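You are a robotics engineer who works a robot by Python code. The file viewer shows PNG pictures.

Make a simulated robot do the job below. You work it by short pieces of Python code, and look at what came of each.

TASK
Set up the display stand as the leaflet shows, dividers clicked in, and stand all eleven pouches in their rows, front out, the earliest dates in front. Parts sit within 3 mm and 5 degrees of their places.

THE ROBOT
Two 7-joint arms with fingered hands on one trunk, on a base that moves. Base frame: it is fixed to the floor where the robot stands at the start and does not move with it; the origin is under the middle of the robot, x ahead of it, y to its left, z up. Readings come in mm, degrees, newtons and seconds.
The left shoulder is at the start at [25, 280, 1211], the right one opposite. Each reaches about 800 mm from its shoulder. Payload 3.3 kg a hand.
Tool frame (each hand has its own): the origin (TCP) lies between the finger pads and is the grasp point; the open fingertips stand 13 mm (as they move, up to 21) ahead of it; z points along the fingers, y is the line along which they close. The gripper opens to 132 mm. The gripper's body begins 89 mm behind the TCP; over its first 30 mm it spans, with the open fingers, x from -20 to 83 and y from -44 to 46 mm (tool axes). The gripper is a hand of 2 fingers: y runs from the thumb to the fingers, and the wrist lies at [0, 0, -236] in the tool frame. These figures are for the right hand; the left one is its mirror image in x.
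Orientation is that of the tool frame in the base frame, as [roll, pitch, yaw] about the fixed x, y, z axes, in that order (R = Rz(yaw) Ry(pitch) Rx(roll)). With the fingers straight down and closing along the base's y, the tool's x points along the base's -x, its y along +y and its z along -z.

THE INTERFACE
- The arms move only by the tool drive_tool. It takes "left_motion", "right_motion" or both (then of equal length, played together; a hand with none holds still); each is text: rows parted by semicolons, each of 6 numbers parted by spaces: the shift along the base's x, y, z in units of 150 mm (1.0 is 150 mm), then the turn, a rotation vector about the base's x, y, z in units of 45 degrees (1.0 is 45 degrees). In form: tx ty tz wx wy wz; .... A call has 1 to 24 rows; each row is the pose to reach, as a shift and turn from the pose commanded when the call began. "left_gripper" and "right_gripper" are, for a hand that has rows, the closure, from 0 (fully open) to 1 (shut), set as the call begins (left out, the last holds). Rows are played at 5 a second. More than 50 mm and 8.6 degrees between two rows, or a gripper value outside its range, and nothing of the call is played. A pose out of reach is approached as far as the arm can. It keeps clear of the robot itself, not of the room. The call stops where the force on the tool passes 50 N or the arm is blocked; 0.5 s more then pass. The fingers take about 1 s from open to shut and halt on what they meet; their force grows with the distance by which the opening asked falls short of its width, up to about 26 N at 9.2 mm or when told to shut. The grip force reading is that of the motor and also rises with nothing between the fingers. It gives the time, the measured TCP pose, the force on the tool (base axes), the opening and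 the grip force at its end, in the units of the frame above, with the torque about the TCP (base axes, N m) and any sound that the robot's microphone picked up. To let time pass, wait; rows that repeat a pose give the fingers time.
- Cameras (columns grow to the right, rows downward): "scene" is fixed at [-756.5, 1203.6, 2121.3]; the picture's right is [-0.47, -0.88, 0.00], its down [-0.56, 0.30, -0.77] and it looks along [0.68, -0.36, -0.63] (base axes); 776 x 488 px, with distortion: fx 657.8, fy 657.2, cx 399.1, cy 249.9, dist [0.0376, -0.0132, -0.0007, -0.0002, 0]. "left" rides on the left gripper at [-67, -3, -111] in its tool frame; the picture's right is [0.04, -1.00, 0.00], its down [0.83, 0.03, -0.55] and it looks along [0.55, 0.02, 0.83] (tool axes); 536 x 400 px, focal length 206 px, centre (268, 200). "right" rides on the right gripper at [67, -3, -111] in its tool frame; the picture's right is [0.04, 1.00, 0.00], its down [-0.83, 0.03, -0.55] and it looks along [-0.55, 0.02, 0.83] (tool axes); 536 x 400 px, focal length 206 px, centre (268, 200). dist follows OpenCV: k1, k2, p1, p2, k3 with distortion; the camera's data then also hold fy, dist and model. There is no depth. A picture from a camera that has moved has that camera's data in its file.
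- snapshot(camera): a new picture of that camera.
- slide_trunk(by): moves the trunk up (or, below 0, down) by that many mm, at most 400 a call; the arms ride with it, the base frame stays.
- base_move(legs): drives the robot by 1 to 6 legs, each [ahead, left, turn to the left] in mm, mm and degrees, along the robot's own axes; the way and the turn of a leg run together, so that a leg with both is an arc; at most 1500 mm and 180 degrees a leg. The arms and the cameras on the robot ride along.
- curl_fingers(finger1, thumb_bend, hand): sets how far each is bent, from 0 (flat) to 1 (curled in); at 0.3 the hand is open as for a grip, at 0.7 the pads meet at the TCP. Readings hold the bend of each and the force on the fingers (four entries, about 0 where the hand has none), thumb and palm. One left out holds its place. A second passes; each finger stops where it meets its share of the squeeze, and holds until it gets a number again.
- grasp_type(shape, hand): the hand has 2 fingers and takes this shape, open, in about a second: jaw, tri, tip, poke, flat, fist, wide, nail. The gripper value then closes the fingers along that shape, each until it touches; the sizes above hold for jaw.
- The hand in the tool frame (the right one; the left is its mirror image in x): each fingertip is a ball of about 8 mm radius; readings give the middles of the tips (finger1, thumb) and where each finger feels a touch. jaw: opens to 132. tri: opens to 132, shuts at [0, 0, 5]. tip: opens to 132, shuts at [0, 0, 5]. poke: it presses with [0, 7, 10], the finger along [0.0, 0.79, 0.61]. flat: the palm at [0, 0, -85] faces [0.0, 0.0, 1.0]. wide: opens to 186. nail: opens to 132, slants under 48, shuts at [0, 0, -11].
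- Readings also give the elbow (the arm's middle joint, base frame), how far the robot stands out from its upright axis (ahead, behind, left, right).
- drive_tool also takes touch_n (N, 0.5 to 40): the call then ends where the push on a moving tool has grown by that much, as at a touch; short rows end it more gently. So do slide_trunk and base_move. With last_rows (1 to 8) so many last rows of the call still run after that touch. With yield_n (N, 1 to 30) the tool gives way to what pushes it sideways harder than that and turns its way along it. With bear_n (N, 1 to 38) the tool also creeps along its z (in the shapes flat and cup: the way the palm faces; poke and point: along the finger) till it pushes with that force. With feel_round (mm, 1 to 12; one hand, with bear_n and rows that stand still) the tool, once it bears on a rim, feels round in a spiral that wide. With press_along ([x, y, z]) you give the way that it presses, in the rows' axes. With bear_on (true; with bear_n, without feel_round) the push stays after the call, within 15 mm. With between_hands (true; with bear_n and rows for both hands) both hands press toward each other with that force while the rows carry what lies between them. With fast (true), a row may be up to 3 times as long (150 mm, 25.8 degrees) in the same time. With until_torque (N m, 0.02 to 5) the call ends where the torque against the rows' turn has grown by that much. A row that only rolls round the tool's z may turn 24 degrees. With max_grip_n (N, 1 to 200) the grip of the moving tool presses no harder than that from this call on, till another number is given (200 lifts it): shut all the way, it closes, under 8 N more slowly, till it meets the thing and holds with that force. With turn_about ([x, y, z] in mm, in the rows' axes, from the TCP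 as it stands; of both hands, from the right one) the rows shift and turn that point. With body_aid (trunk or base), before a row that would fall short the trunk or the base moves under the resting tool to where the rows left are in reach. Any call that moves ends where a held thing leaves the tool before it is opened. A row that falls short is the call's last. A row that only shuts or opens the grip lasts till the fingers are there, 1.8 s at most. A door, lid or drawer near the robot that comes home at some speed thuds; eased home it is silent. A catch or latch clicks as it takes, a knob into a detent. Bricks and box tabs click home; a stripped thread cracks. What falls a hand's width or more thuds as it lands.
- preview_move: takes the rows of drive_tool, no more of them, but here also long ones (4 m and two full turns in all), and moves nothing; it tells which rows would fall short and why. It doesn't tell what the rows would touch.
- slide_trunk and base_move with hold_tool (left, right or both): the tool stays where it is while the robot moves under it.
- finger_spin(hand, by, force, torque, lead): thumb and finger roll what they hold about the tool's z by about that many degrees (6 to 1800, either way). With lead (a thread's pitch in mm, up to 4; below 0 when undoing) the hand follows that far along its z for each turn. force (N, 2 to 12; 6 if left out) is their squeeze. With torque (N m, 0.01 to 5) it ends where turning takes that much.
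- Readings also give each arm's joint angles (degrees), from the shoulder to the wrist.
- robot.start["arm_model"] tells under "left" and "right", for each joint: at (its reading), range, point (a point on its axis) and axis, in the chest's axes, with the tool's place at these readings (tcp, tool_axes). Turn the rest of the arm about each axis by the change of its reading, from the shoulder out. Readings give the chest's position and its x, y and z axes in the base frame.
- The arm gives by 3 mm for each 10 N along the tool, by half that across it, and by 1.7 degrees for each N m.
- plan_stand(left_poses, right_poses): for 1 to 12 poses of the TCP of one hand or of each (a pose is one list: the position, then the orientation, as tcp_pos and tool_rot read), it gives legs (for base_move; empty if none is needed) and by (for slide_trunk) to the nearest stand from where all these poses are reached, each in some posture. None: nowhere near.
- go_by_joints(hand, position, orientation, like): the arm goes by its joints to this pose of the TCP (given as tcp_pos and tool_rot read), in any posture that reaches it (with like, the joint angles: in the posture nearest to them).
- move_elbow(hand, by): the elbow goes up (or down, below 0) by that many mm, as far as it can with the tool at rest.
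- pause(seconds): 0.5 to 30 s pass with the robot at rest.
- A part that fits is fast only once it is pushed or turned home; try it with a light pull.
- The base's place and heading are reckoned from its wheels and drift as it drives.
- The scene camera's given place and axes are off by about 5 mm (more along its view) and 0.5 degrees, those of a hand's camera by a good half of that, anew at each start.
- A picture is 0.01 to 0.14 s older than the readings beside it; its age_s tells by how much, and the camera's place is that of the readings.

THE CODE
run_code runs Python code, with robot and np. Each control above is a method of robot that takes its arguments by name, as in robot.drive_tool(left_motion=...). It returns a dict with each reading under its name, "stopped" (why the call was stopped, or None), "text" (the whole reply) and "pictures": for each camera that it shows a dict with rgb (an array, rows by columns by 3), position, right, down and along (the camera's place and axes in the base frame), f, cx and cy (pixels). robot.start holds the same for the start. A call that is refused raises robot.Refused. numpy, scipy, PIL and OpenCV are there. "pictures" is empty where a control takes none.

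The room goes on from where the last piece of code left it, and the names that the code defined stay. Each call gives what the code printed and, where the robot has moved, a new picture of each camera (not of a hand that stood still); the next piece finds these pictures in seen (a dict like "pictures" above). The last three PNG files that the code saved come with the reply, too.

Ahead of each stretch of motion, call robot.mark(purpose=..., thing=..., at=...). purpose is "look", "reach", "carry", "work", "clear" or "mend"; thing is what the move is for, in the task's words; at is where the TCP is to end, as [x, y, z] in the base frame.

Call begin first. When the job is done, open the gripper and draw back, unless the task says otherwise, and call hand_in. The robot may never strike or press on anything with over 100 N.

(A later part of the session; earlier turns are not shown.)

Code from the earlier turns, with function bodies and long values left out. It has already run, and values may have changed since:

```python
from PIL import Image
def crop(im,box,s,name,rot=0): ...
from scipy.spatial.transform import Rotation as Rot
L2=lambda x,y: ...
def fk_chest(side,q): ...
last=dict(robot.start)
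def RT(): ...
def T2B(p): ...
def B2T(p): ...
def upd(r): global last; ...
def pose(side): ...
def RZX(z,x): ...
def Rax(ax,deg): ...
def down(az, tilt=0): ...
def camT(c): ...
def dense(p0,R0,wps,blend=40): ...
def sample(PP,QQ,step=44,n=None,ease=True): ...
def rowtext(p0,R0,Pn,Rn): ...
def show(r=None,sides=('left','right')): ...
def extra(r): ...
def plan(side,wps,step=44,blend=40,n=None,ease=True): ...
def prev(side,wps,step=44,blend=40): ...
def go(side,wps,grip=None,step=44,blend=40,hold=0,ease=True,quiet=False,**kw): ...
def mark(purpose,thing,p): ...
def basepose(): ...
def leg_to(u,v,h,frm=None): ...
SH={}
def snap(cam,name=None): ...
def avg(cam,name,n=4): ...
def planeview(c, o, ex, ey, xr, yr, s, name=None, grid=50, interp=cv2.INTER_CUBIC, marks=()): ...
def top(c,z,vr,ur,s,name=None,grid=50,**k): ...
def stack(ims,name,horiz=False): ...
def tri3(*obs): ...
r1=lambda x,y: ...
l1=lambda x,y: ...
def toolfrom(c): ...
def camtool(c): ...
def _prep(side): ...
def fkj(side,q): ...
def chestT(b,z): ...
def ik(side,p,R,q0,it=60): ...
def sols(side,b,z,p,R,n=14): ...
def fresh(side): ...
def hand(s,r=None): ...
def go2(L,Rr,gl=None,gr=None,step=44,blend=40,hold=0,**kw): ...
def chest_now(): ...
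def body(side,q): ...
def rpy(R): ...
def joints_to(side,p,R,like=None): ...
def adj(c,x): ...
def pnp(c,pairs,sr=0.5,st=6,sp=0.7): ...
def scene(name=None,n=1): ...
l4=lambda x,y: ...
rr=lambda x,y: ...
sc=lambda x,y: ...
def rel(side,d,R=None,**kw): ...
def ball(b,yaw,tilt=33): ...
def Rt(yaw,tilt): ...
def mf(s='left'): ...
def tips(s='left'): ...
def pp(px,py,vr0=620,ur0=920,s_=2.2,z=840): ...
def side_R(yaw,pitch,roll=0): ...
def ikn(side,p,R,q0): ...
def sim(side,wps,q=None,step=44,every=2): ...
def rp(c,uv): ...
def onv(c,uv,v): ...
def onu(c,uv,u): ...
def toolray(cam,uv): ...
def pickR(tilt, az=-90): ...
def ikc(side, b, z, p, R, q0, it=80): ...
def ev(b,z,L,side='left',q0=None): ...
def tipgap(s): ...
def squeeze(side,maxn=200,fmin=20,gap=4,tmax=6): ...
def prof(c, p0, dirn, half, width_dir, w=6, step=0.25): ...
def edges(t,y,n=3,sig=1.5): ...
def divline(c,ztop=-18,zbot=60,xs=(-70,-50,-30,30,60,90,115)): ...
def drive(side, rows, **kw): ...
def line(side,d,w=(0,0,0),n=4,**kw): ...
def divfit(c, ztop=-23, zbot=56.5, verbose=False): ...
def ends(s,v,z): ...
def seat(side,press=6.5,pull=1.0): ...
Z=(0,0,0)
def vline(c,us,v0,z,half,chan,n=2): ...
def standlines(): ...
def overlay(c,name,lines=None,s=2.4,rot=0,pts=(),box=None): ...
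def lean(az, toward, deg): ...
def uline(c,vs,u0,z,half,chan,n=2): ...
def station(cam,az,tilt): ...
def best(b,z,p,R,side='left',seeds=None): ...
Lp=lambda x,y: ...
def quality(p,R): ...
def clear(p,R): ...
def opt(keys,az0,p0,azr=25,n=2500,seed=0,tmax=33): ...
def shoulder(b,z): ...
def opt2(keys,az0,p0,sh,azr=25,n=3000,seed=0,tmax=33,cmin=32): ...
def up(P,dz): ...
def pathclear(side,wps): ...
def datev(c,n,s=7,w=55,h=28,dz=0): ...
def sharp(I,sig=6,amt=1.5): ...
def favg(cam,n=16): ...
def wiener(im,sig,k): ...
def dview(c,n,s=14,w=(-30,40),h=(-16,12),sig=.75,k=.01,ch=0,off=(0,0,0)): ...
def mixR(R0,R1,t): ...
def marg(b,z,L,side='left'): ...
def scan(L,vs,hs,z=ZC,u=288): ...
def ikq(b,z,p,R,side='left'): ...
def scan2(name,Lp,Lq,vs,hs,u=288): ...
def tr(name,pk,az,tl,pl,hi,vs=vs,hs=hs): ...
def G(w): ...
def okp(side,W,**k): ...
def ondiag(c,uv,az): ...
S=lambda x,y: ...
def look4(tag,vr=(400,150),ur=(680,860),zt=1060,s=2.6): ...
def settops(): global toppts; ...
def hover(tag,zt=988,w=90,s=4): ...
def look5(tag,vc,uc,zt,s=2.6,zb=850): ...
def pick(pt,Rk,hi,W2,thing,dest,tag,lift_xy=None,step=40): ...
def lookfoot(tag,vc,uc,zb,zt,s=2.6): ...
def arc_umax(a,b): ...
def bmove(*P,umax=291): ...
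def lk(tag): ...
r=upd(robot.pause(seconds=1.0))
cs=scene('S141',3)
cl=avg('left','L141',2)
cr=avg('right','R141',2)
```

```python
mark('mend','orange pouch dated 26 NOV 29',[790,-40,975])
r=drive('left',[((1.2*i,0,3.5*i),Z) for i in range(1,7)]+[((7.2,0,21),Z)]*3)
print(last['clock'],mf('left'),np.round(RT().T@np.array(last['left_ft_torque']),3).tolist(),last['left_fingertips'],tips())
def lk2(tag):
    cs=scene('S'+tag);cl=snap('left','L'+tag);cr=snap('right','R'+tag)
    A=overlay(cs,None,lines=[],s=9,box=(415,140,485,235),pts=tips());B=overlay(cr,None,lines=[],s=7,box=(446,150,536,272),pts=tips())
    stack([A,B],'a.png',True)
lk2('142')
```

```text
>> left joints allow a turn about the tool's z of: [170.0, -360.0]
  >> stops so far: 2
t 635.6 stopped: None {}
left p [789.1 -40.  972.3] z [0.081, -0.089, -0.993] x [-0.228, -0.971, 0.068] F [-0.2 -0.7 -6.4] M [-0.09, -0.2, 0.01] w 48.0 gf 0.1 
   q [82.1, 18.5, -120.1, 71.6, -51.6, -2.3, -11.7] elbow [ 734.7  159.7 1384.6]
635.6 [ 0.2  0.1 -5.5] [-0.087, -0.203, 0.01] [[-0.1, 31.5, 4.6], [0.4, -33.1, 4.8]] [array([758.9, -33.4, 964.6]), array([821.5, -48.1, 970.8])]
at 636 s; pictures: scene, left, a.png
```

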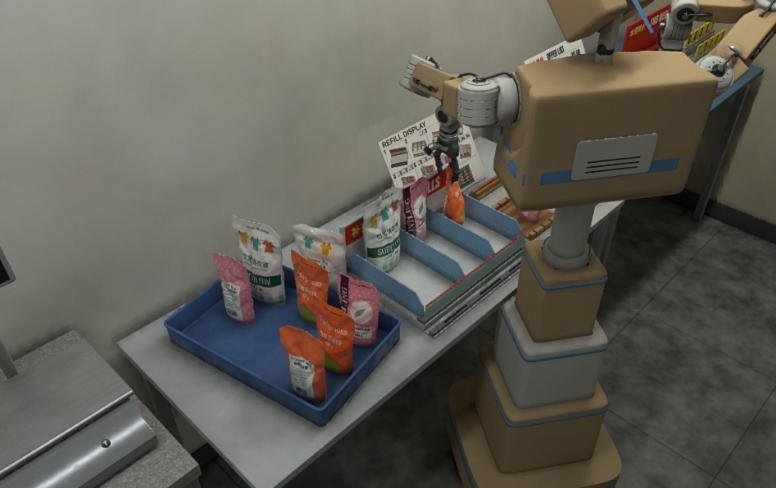

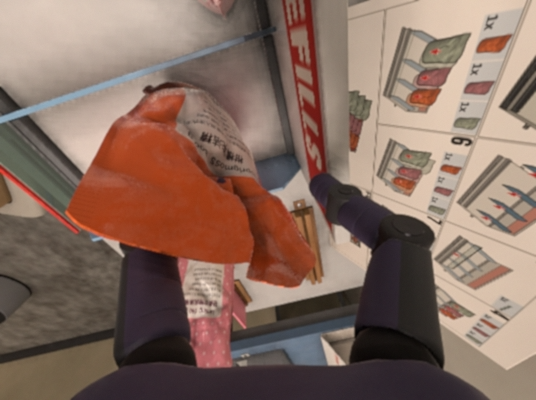

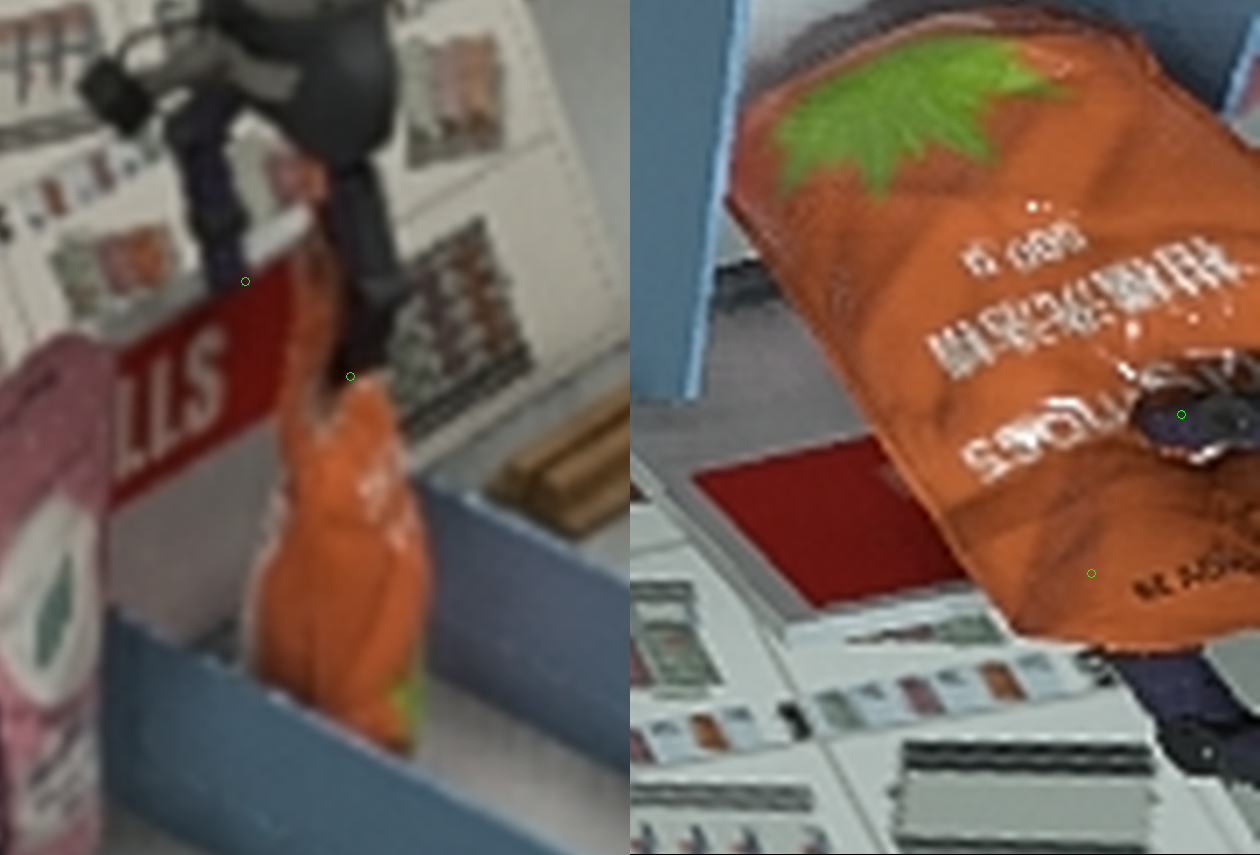

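```python
p,R=pose('left');f0=tips()[0]
def rows_keep_tip(R1,f1,y0,y1,n,ny):
    out=[]
    for i in range(1,n+1):
        t=i/n;Rt=mixR(R,R1,t);y=y0+(y1-y0)*min(1,i/ny);f=f0+(f1-f0)*t
        P=f-Rt@np.array([0,y,5.]);out.append((P-p,Rot.from_matrix(Rt@R.T).as_rotvec(degrees=True)))
    return out
R1=lean(234,144,8)
f1=np.array([772,-36,968.])
rows=rows_keep_tip(R1,f1,31.5,74,6,4)
for d,w in rows: 
    Rt=Rot.from_rotvec(w,degrees=True).as_matrix()@R;print(np.round(p+d),np.round(w),'thumb max',np.round(p+d+Rt@np.array([0,-75,5.])))
txt='; '.join(' '.join('%.5f'%x for x in np.r_[RT()@np.array(d,float)/150,RT()@np.array(w,float)/45]) for d,w in rows)
t_=robot.preview_move(left_motion=txt)['text'];print(t_)
if 'every row is in reach' in t_:
    r=drive('left',rows+[rows[-1]]*4,left_gripper=0.0)
    print(last['clock'],mf('left'),np.round(RT().T@np.array(last['left_ft_torque']),3).tolist(),last['left_fingertips'],tips())
    lk2('143')
```

```text
[801. -45. 975.] [ 0. -1. -4.] thumb max [873. -67. 978.]
[812. -52. 977.] [ 1. -1. -8.] thumb max [882. -79. 980.]
[822. -60. 979.] [  1.  -2. -11.] thumb max [891. -91. 983.]
[832. -69. 981.] [  2.  -2. -15.] thumb max [ 898. -105.  986.]
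[831. -74. 982.] [  2.  -3. -19.] thumb max [ 895. -114.  987.]
[831. -79. 983.] [  3.  -4. -23.] thumb max [ 891. -123.  989.]
every row is in reach
left fingertips at the last pose, as now bent (base frame): [[785.0, 193.0, 975.0], [846.0, 173.0, 983.0]]
  >> left joints allow a turn about the tool's z of: [140.0, -360.0]
  >> stops so far: 2
t 640.5 stopped: None {}
left p [833.4 -78.2 982.8] z [0.113, -0.087, -0.99] x [-0.588, -0.809, 0.003] F [ 1.  -0.4 -6. ] M [-0.23, -0.49, -0.03] w 131.4 gf 0.0 
   q [82.5, 7.5, -125.4, 49.7, -50.6, 10.0, -39.6] elbow [ 709.2  107.4 1383.5]
640.5 [ 0.   0.  -5.1] [-0.233, -0.492, -0.03] [[-0.3, 72.0, 5.8], [0.2, -74.5, 4.6]] [array([776.6, -36.6, 966.8]), array([ 893.5, -122. ,  988.9])]
at 641 s; pictures: scene, left, a.png
```

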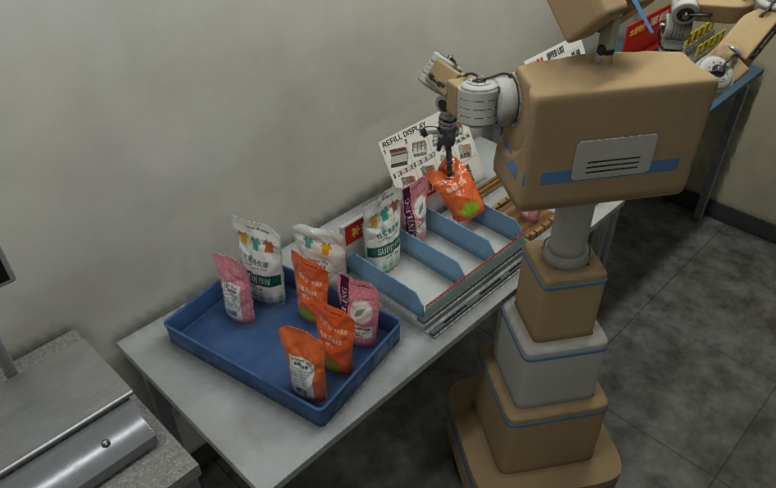

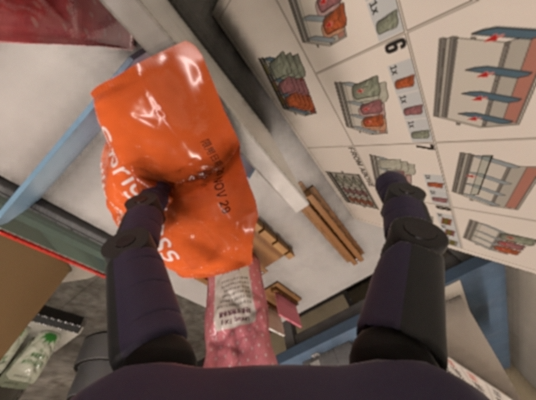

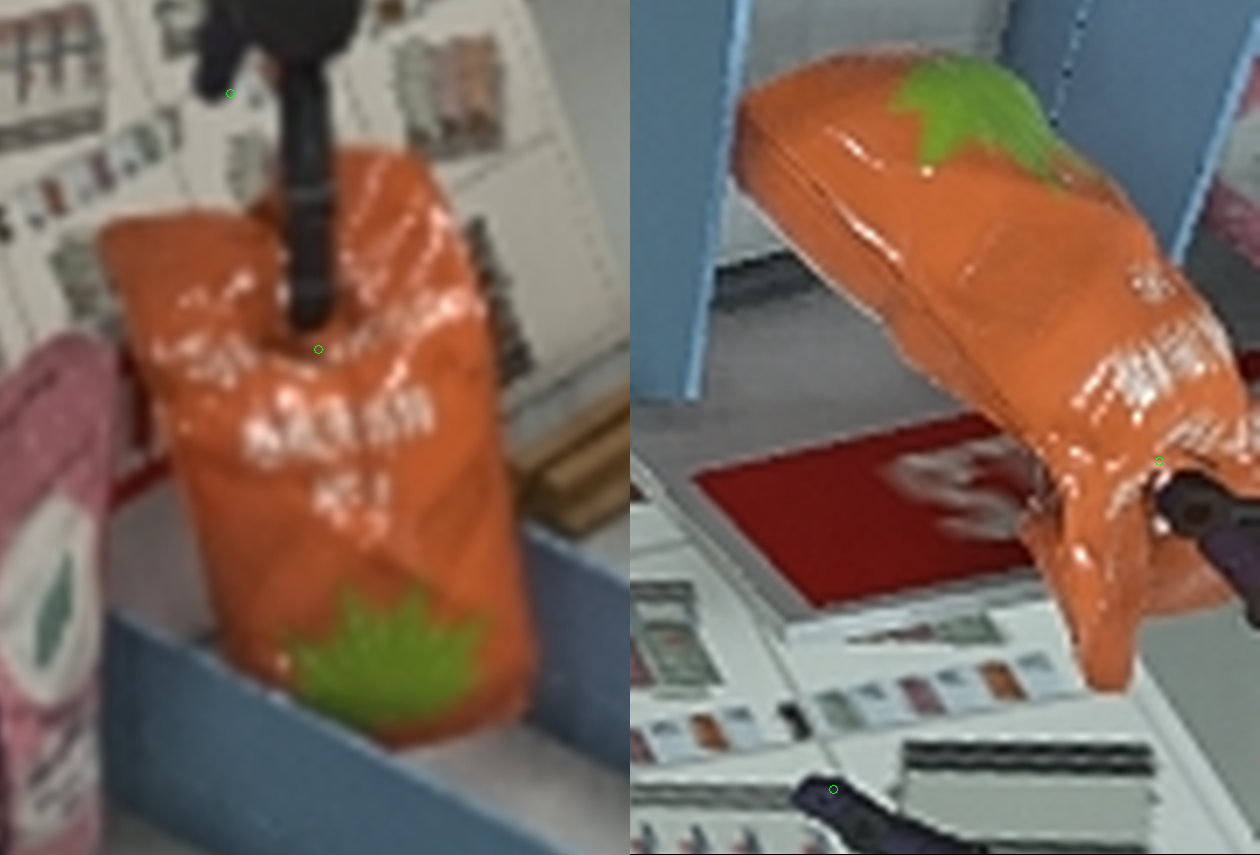

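```python
r=upd(robot.pause(seconds=3));print(last['clock'],mf('left'),np.round(RT().T@np.array(last['left_ft_torque']),3).tolist(),last['left_fingertips'])
lk2('144')
Image.fromarray(SH['L144']['rgb']).crop((60,20,300,320)).resize((960,1200),Image.LANCZOS).save('b.png')
show(None,('right',))
```

```text
646.2 [ 0.   0.  -4.8] [-0.131, -0.305, 0.02] [[-0.5, 72.4, 6.1], [0.2, -74.5, 4.6]]
t 646.2 stopped: None {}
right p [ 342.1 -438.5 1227.3] z [0.051, -0.078, -0.996] x [-0.893, 0.443, -0.08] F [ 0.6 -0.5 -0.5] M [0.02, -0.01, 0.03] w 29.9 gf 0.1 
   q [128.5, 57.7, -115.6, 127.9, -83.9, 14.7, 57.9] elbow [ 128.1 -466.1 1539.7]
at 647 s; pictures: scene, a.png, b.png
```

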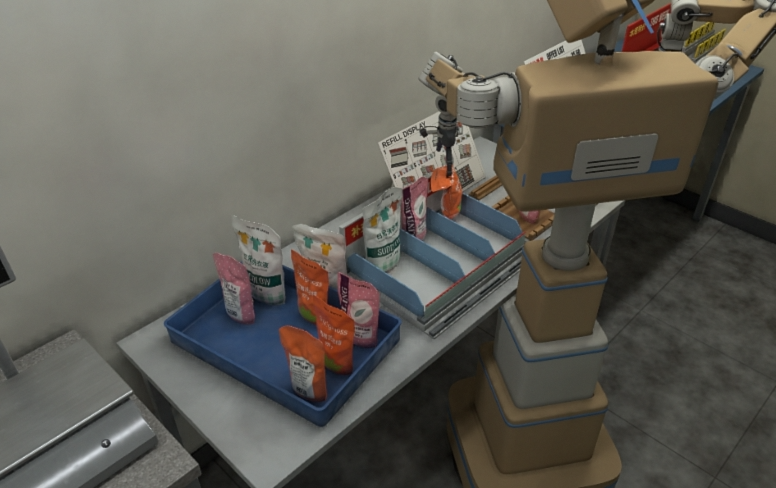

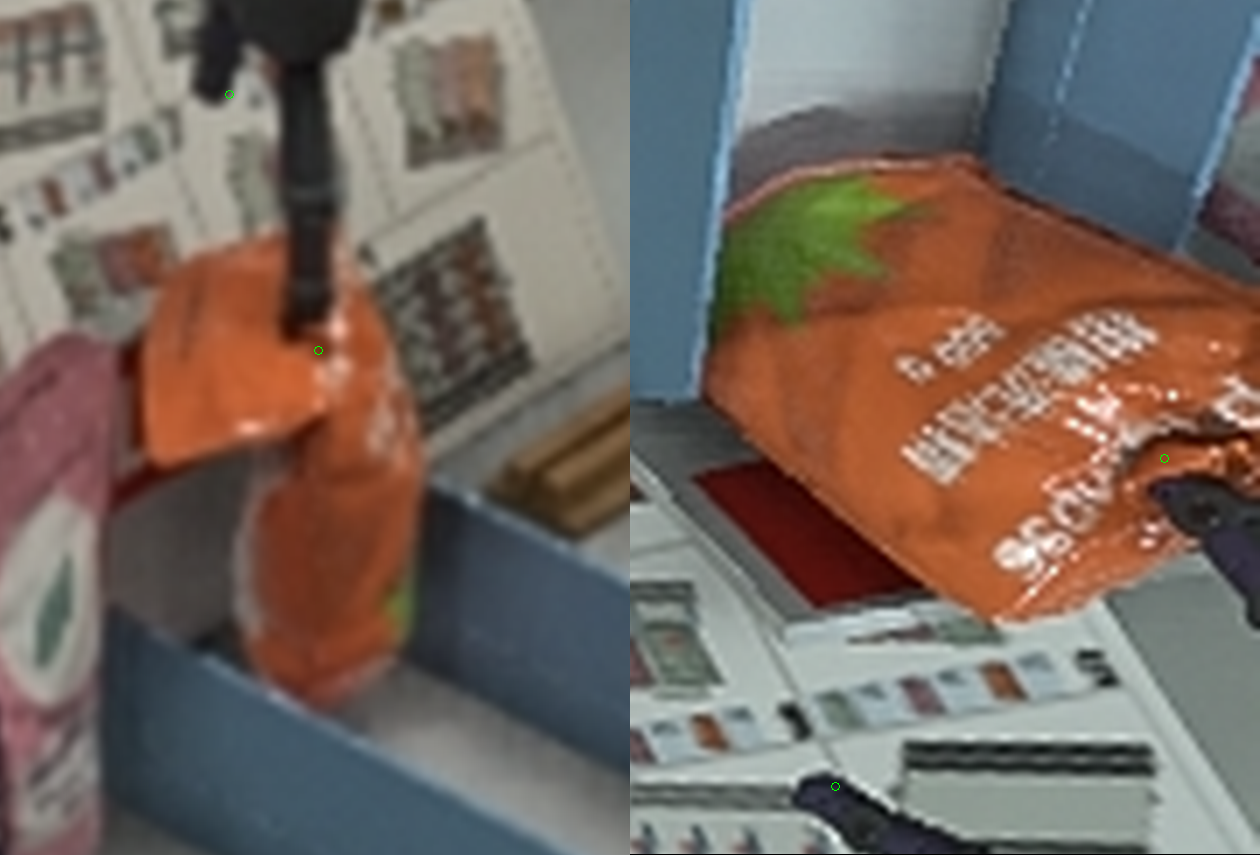

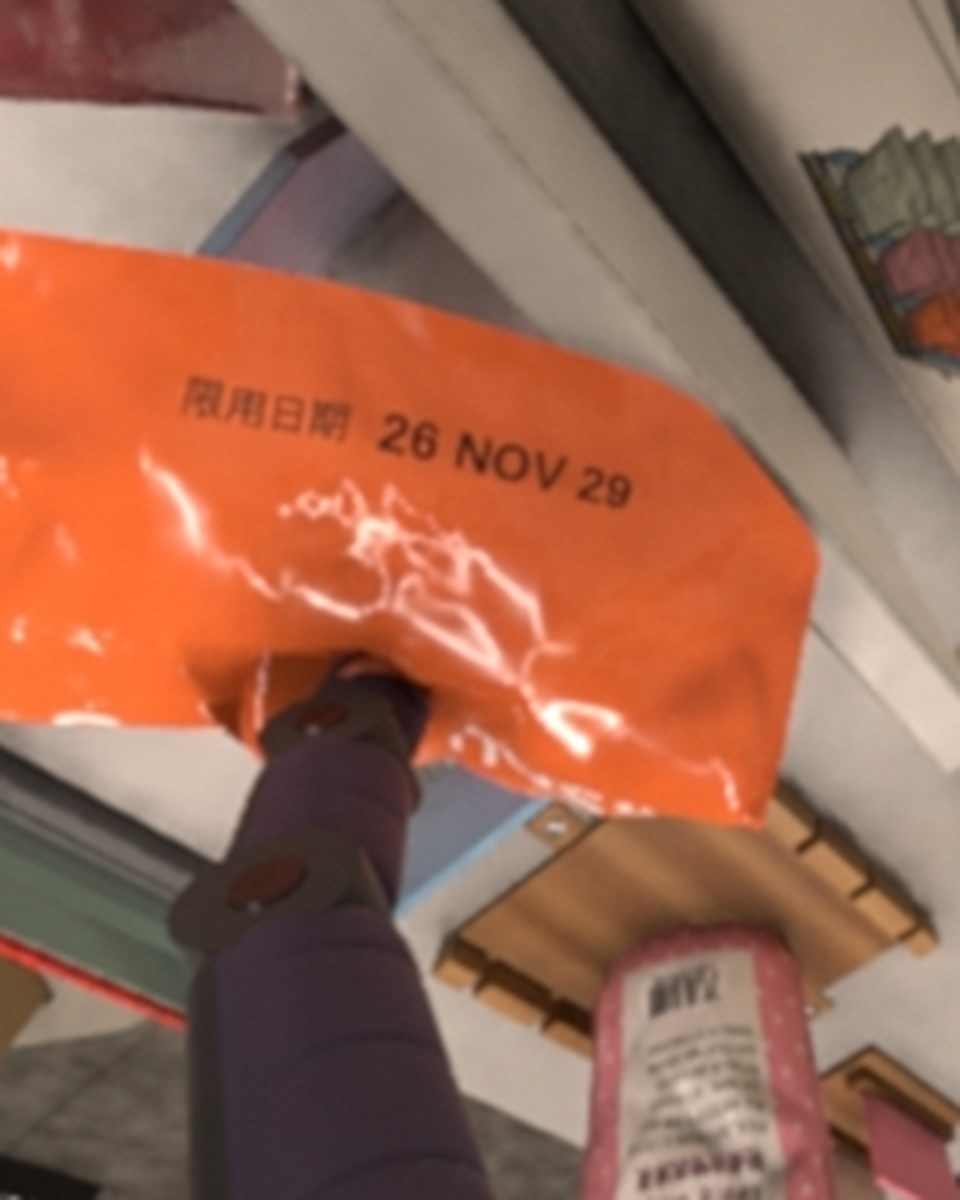

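```python
Rl=lean(255,165,9);fl=np.array([705,-36,966.]);pl=fl-Rl@np.array([0,72.5,6.])
Rr=down(-95,35)   # right: x toward -v, fingers swung toward +v
print(pl,Rr[:,2],Rr[:,0])
pr=np.array([705,-60,912.])
pr2=np.array([786,-60,905.])
qr=last['right_joint angles'];ql=last['left_joint angles']
for z in (1437,1380,1330):
  for b in [(288,0,-20),(288,-40,-15),(288,-80,-10),(288,-40,-5),(288,-80,0),(288,-120,-5),(288,-120,0)]:
    ml=ikc('left',b,z,pl,Rl,ql,60)[0]
    o=[max([ikc('right',b,z,p_,Rr,q0,60) for q0 in (qr,[80,40,-100,80,-40,10,130],[80,40,-100,80,-40,10,-30])],key=lambda t:t[0]) for p_ in (pr,pr2)]
    print(z,b,'L',ml,'R',o[0][0],o[1][0],np.round(o[0][1]))
```

```text
[773.3 -54.3 983.3] [ 0.   0.6 -0.8] [-0.1 -0.8 -0.6]
1437 (288, 0, -20) L 23 R -33 -93 [  54.  -23. -147.    2.   -2.   52.  -13.]
1437 (288, -40, -15) L 23 R -22 -82 [  54.  -23. -147.    5.   -2.   48.  -10.]
1437 (288, -80, -10) L 24 R -16 -73 [  56.  -23. -147.   12.   -3.   40.   -7.]
1437 (288, -40, -5) L -5 R 22 -38 [  61.   -1. -108.   40.  -32.   17.  -44.]
1437 (288, -80, 0) L -3 R 25 -29 [  59.    2. -104.   46.  -31.   10.  -41.]
1437 (288, -120, -5) L 23 R 0 -67 [  57.  -23. -139.   14.  -12.   34.  -15.]
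1437 (288, -120, 0) L 13 R 15 -45 [  59.   -8. -108.   35.  -29.   14.  -37.]
1380 (288, 0, -20) L 22 R 4 -65 [  69.  -19. -133.   25.  -22.   42.  -29.]
1380 (288, -40, -15) L 22 R 9 -54 [  69.  -14. -119.   34.  -32.   29.  -36.]
1380 (288, -80, -10) L 23 R 12 -44 [  68.  -11. -110.   40.  -36.   19.  -37.]
1380 (288, -40, -5) L 6 R 30 -13 [  68.    7. -103.   60.  -37.    9.  -38.]
1380 (288, -80, 0) L 6 R 32 2 [ 65.   9. -98.  63. -38.   2. -36.]
1380 (288, -120, -5) L 23 R 14 -39 [  67.   -9. -106.   44.  -36.   12.  -35.]
1380 (288, -120, 0) L 17 R 24 -17 [  66.    1. -102.   56.  -36.    4.  -33.]
1330 (288, 0, -20) L 21 R 11 -45 [  77.  -12. -116.   42.  -37.   31.  -38.]
1330 (288, -40, -15) L 22 R 16 -35 [  76.   -7. -109.   50.  -40.   21.  -36.]
1330 (288, -80, -10) L 22 R 18 -23 [  74.   -5. -105.   55.  -40.   13.  -32.]
1330 (288, -40, -5) L 9 R 34 14 [  74.   11. -103.   71.  -39.    7.  -30.]
1330 (288, -80, 0) L 9 R 35 19 [  73.   12. -102.   75.  -39.    2.  -26.]
1330 (288, -120, -5) L 23 R 19 -17 [  73.   -4. -103.   58.  -40.    7.  -28.]
1330 (288, -120, 0) L 18 R 27 9 [  73.    4. -102.   68.  -39.    2.  -24.]
at 647 s; pictures: none, as the robot has not moved
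```

```python
mark('mend','orange pouch dated 26 NOV 29',pl)
p,R=pose('left');f0=tips()[0]
rows=rows_keep_tip(Rl,fl,72.4,72.4,9,4)
print([np.round(p+d+(Rot.from_rotvec(w,degrees=True).as_matrix()@R)@np.array([0,-75,5.])).tolist() for d,w in rows])
rows=[(d+np.array([0,0,3*np.sin(np.pi*(i+1)/9)]),w) for i,(d,w) in enumerate(rows)]
# keep the thumb over the back panel: tilt a little more while it crosses
r=drive('left',rows)
print(mf('left') if 'left_mean force' in last else '',tips())
if not r['stopped']:
    r=upd(robot.slide_trunk(by=1332-last['chest position'][2],hold_tool='left'));print(r['stopped'],last['chest position'],tips())
    if not r['stopped']:
        b=(286,-100,-3);print(arc_umax(basepose(),b))
        r=upd(robot.base_move(legs=[leg_to(*b)],hold_tool='left'));print(r['stopped'],basepose(),tips());show()
```

```text
[[890.0, -117.0, 987.0], [885.0, -112.0, 987.0], [880.0, -106.0, 988.0], [875.0, -101.0, 988.0], [870.0, -96.0, 988.0], [864.0, -90.0, 988.0], [858.0, -85.0, 989.0], [852.0, -79.0, 989.0], [846.0, -74.0, 989.0]]
  >> left joints allow a turn about the tool's z of: [180.0, -210.0]
  >> stops so far: 2
t 649.1 stopped: None {}
left p [771.5 -53.8 981.3] z [0.151, -0.043, -0.988] x [-0.262, -0.965, 0.002] F [ 0.5  0.6 -5. ] M [-0.05, -0.39, 0.02] w 131.8 gf 0.2 
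   q [81.5, 14.1, -115.8, 73.3, -59.5, -9.3, -8.9] elbow [ 725.6  135.9 1382.5]
 [array([702. , -34.7, 964.8]), array([843.2, -73.5, 988.4])]
None [265.7, 131.0, 1334.3] [array([702.1, -35. , 966.7]), array([843.2, -74.1, 990.3])]
289.3487110443895
None [ 285.8 -101.2   -3.1] [array([702.7, -37.3, 965.2]), array([843.7, -76.3, 989.3])]
t 656.8 stopped: None {}
left p [772.1 -56.6 981.9] z [0.155, -0.039, -0.987] x [-0.262, -0.965, -0.003] F [-0.3 -0.3 -4.2] M [-0.01, -0.29, 0.05] w 131.0 gf 0.1 
   q [94.3, -4.1, -114.3, 61.5, -64.7, 7.2, -33.7] elbow [ 609.4  115.1 1344. ]
right p [ 587.7 -482.6 1120.4] z [0.082, -0.035, -0.996] x [-0.992, -0.102, -0.078] F [ 0.2 -0.2 -0.2] M [0.02, 0.03, 0.04] w 29.9 gf 0.0 
   q [128.5, 57.7, -115.5, 128.0, -83.8, 14.6, 58.1] elbow [ 421.4 -624.  1434.8]
at 657 s; pictures: scene, right, left
```

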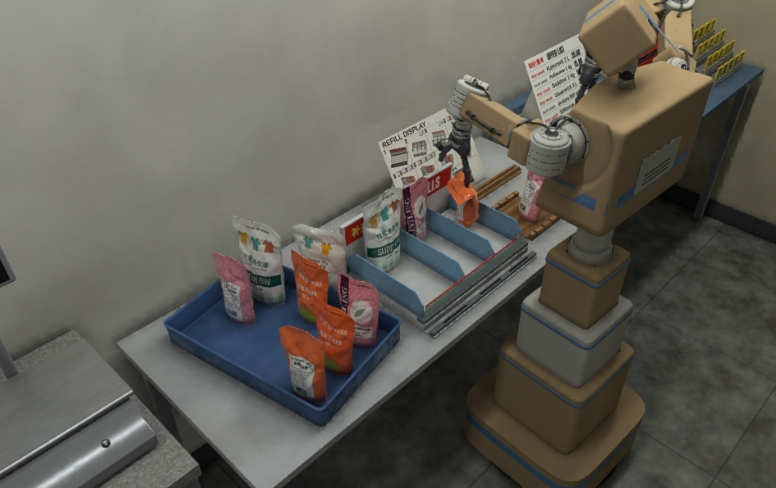

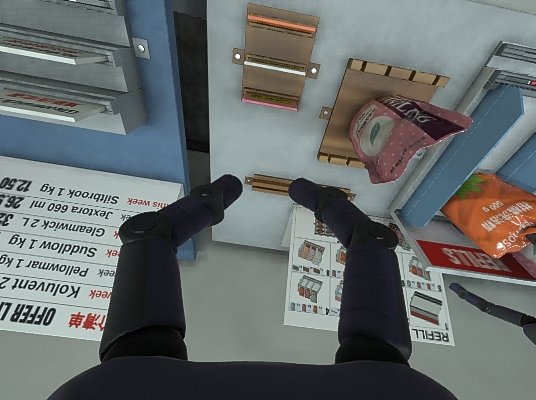

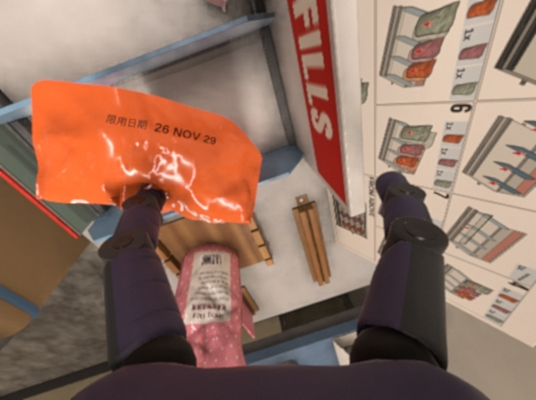

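```python
SH['R145']=avg('right','R145',3)
p,R=pose('left');f0=tips()[0]
rows=rows_keep_tip(lean(236,146,10),np.array([703,-36,966.]),72.4,72.4,4,4)
Rr=down(-90,42);pR,RR=pose('right')
W=[(np.array([690,-310,1125.]),mixR(RR,Rr,.6)),(np.array([708,-170,1062.]),Rr),(np.array([705,-122,1000.]),Rr)]
sim('right',W,every=3)
mark('mend','orange pouch dated 26 NOV 29',[703,-45,915])
if okp('right',W):
    r=drive('left',rows)
    r=go('right',W,grip=G(118))
    cr=snap('right','R146');cl=snap('left','L146');cs=scene('S146')
    Image.fromarray(cr['rgb']).resize((1072,800),Image.LANCZOS).save('a.png')
    stack([top(cr,900,(80,-160),(600,840),3,None,20),top(cl,972,(80,-160),(600,840),3,None,20)],'b.png',True)
    crop(cs['rgb'],(420,130,560,260),6,'c.png')
```

```text
0 [ 596. -469. 1121.] [127, 56, -115, 127, -81, 14, 55] wr [ 571. -469. 1356.] el [ 431. -623. 1432.]
3 [ 635. -403. 1123.] [123, 53, -112, 123, -70, 13, 40] wr [ 593. -444. 1351.] el [ 450. -613. 1428.]
6 [ 674. -337. 1124.] [117, 48, -110, 115, -58, 14, 21] wr [ 629. -421. 1341.] el [ 477. -596. 1418.]
9 [ 696. -263. 1104.] [107, 41, -109, 106, -46, 16, 2] wr [ 664. -386. 1302.] el [ 512. -568. 1393.]
12 [ 706. -180. 1064.] [97, 29, -111, 92, -34, 22, -17] wr [ 701. -334. 1243.] el [ 552. -518. 1355.]
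15 [ 705. -122. 1000.] [88, 18, -112, 82, -28, 19, -21] wr [ 705. -280. 1176.] el [ 572. -466. 1309.]
16 rows: every row is in reach
right fingertips at the last pose, as now bent (base frame): [[686.0, 99.0, 997.0], [729.0, 113.0, 997.0]]
  >> left joints allow a turn about the tool's z of: [140.0, -240.0]
  >> stops so far: 2
t 661.1 stopped: None {}
left p [760.6 -74.3 983. ] z [0.159, -0.102, -0.982] x [-0.561, -0.828, -0.005] F [-0.1  0.3 -5. ] M [-0.07, -0.35, 0.0] w 131.6 gf 0.0 
   q [95.8, -3.1, -116.0, 67.1, -59.4, 7.6, -47.4] elbow [ 606.6  121.  1353. ]
  >> right joints allow a turn about the tool's z of: [220.0, -170.0]
  >> stops so far: 2
t 665.6 stopped: None {}
right p [ 706.2 -124.2 1002.4] z [-0.002, 0.67, -0.742] x [-0.004, -0.742, -0.67] F [ 0.2  1.1 -0.5] M [-0.03, -0.02, -0.01] w 116.7 gf 0.0 
   q [88.4, 19.0, -112.8, 84.0, -27.9, 18.5, -20.8] elbow [ 567.7 -465.7 1312.6]
at 666 s; pictures: scene, right, left, a.png, b.png, c.png
```

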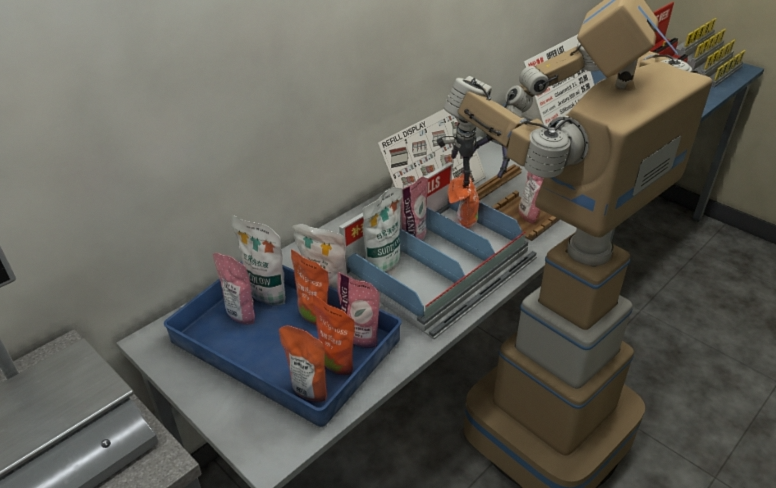

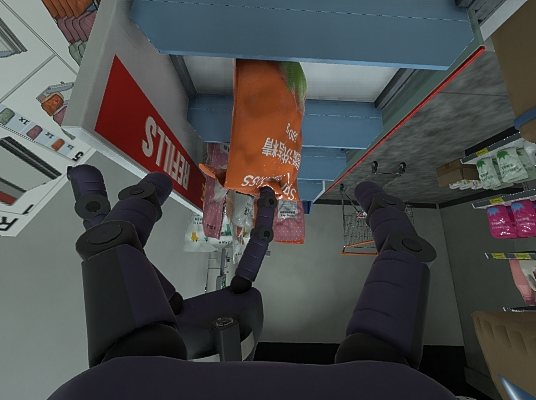

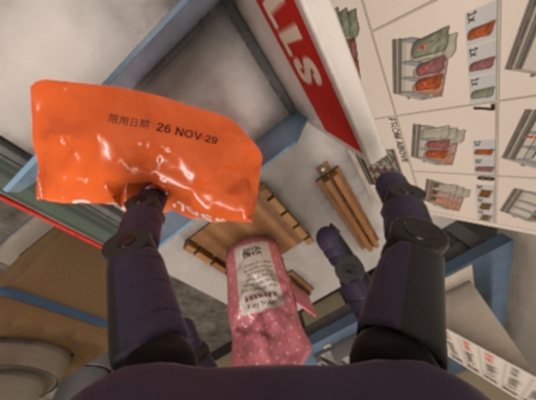

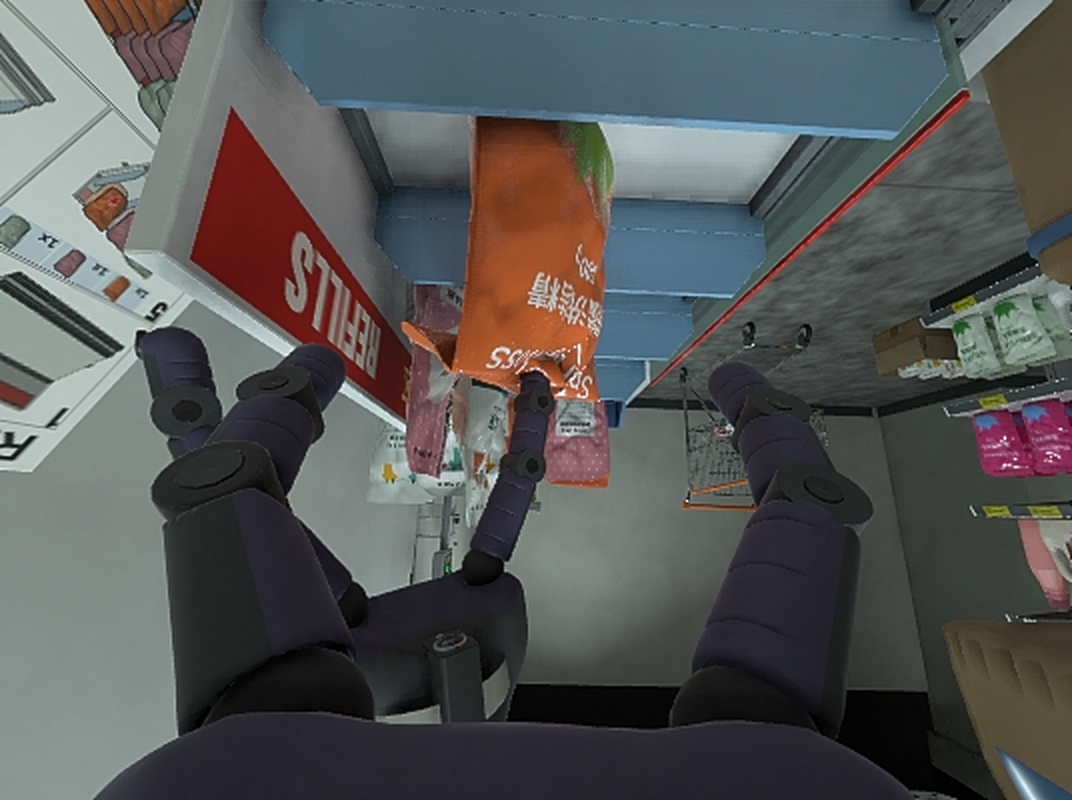

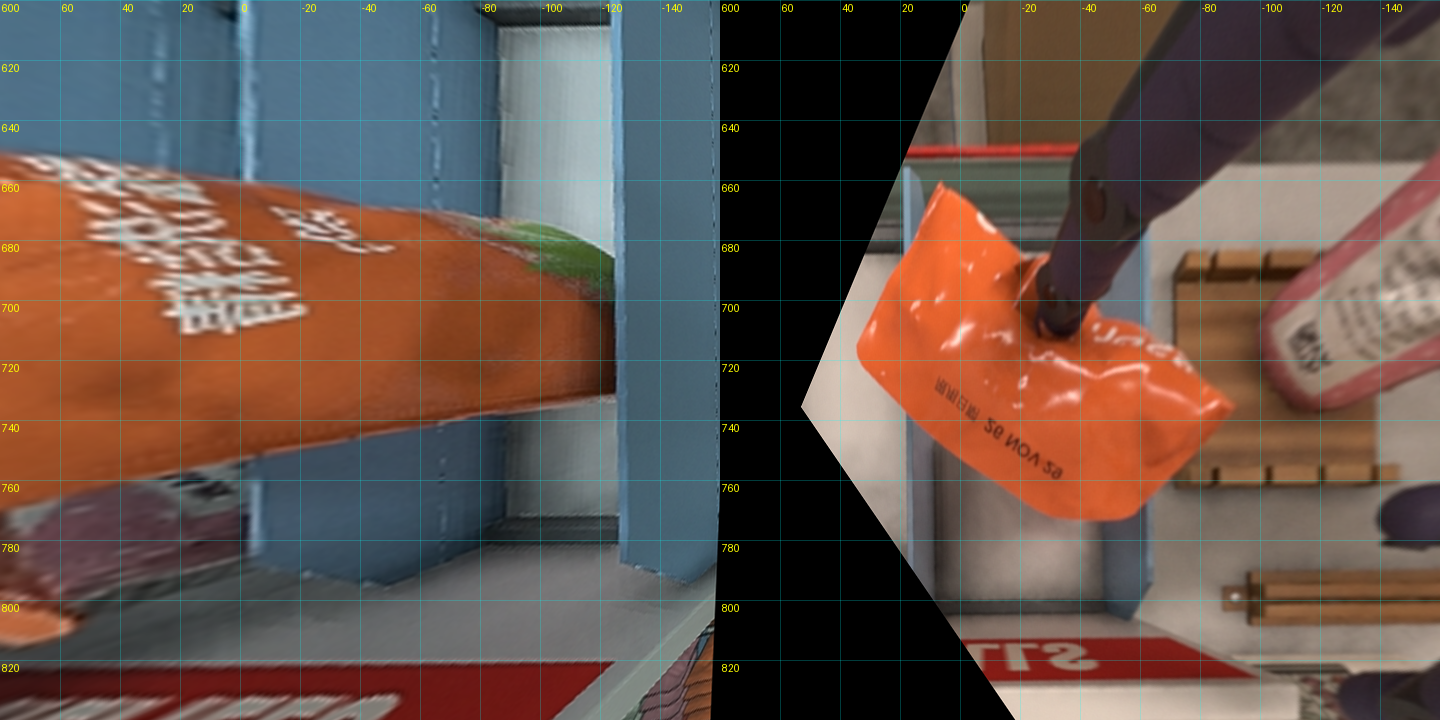

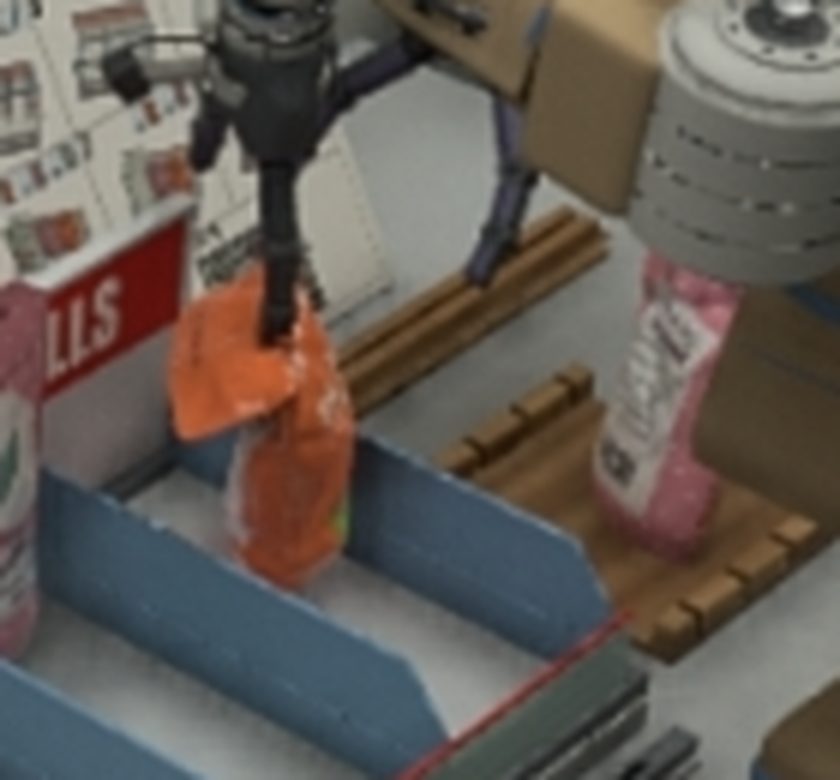

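```python
W=[(np.array([710,-50,916.]),Rr)]
if okp('right',W,step=25):
    r=go('right',W,step=25)
    if not r['stopped']:
        r=squeeze('right',maxn=18,fmin=15,gap=30,tmax=5)
        print(mf('left'),mf('right'))
    cr=snap('right','R147');cl=snap('left','L147');cs=scene('S147')
    Image.fromarray(cr['rgb']).resize((1072,800),Image.LANCZOS).save('a.png')
    crop(cs['rgb'],(420,130,560,260),6,'c.png')
```

```text
6 rows: every row is in reach
right fingertips at the last pose, as now bent (base frame): [[625.0, 158.0, 910.0], [753.0, 198.0, 911.0]]
  >> right joints allow a turn about the tool's z of: [270.0, -170.0]
  >> stops so far: 2
t 670.1 stopped: None {}
right p [709.2 -47.7 913.2] z [0.002, 0.668, -0.744] x [0.004, -0.744, -0.668] F [ 0.6  0.2 -1.3] M [-0.02, -0.02, 0.0] w 116.7 gf 0.1 
   q [75.2, 0.8, -115.3, 59.5, -23.2, 19.5, -25.1] elbow [ 569.5 -376.6 1245.2]
  673.1 gap 55.6 gf 0.0 [0.5, 0.55] [-0.3 -0.1 -0.3]
  673.7 gap 55.8 gf 0.1 [0.49, 0.59] [0.2 0.1 0.4]
  674.2 gap 33.5 gf 17.9 [0.56, 0.62] [1.1 0.1 0.3]
  674.8 gap 20.7 gf 18.1 [0.6, 0.66] [1.9 0.3 0. ]
[[-0.2, 24.9, 2.7], [0.4, -11.8, 2.5]] [array([684.5, -45.3, 911. ]), array([721.2, -45.9, 910.8])]
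[-1.2  0.1 -2.7] [1.9 0.3 0. ]
at 675 s; pictures: scene, right, a.png, c.png
```

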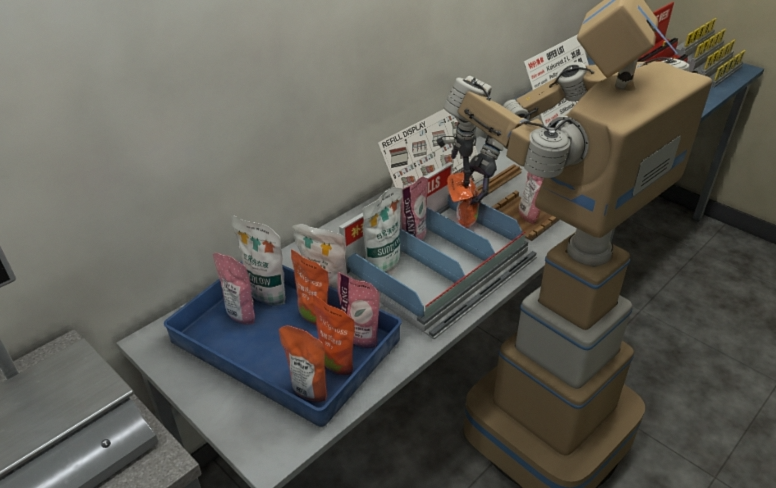

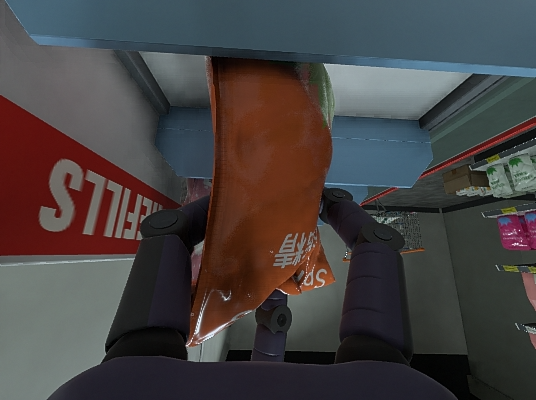

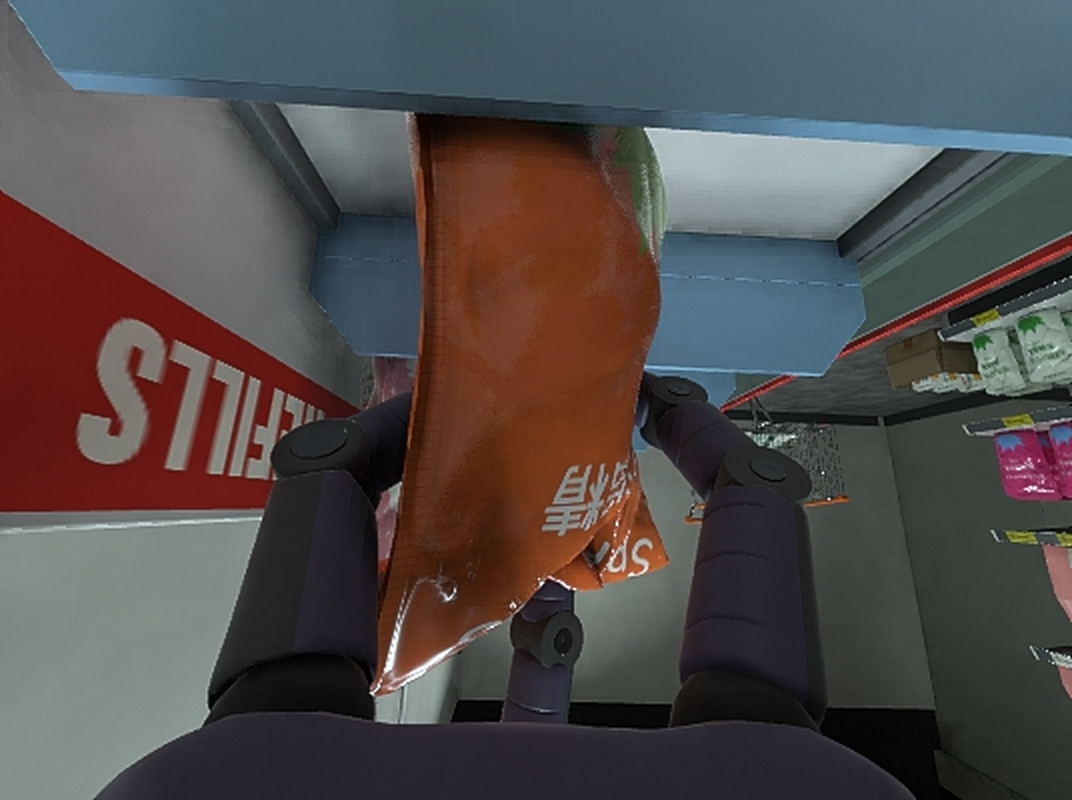

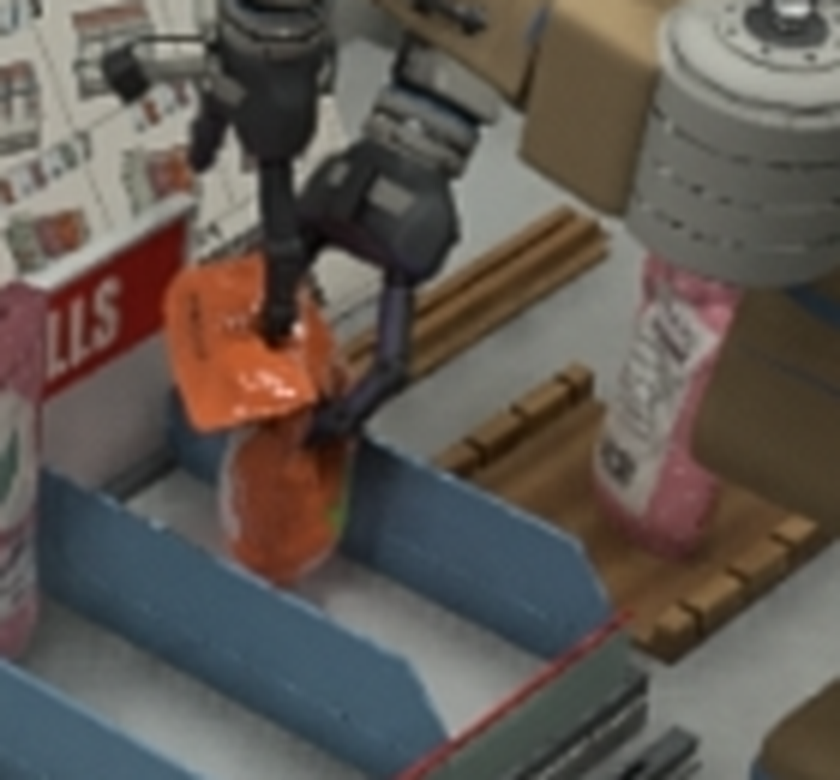

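```python
d=np.array([-0.14,0.12,0.98])
for k in range(4):
    r=drive('left',[(d*4*i,Z) for i in range(1,4)]+[(d*12,Z)]*2)
    print('L',mf('left'),'R',RT().T@np.array(last['right_ft_force']),'gap',round(tipgap('right'),1),last['right_fingertips'])
    if r['stopped'] or abs(mf('left')[2])<0.8 or np.linalg.norm(mf('left'))>24: break
cr=snap('right','R148');cl=snap('left','L148');cs=scene('S148')
Image.fromarray(cr['rgb']).resize((1072,800),Image.LANCZOS).save('a.png')
crop(cs['rgb'],(420,130,560,260),6,'c.png')
```

```text
>> left joints allow a turn about the tool's z of: [140.0, -240.0]
  >> stops so far: 2
t 679.0 stopped: None {}
left p [760.5 -71.8 993.3] z [0.163, -0.109, -0.981] x [-0.562, -0.827, -0.002] F [ -1.5   0.6 -11.5] M [-0.26, -0.63, -0.01] w 131.1 gf 0.1 
   q [97.4, -1.7, -114.7, 70.1, -60.3, 7.0, -46.2] elbow [ 605.4  128.4 1359.2]
L [ -1.6   0.7 -10.4] R [2.1 1.4 6.9] gap 14.5 [[-1.1, 23.3, 2.9], [0.2, -7.2, 2.9]]
  >> left joints allow a turn about the tool's z of: [150.0, -230.0]
  >> stops so far: 2
t 680.5 stopped: None {}
left p [ 758.8  -72.1 1003.1] z [0.177, -0.118, -0.977] x [-0.562, -0.827, -0.002] F [ -0.5   0.1 -18.1] M [-0.52, -1.06, 0.0] w 131.7 gf 0.0 
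   q [98.5, -0.7, -113.6, 72.7, -60.7, 6.0, -45.1] elbow [ 608.9  134.5 1364.3]
L [ -0.5   0.3 -17.8] R [ 1.1 -0.1 13.5] gap 10.7 [[-0.9, 21.1, 3.5], [-0.3, -5.5, 1.5]]
  >> left joints allow a turn about the tool's z of: [150.0, -230.0]
  >> stops so far: 2
t 681.7 stopped: None {}
left p [ 758.1  -72.2 1012.3] z [0.189, -0.128, -0.974] x [-0.559, -0.829, 0.0] F [ -0.1   0.  -25.9] M [-0.78, -1.53, -0.02] w 131.7 gf 0.0 
   q [99.6, 0.8, -112.5, 75.7, -61.1, 4.8, -43.9] elbow [ 609.6  141.1 1369.8]
L [ -0.4  -0.1 -26.6] R [ 0.3  0.4 21. ] gap 9.1 [[-0.9, 21.1, 3.5], [0.6, -3.8, 1.2]]
at 682 s; pictures: scene, right, left, a.png, c.png
```

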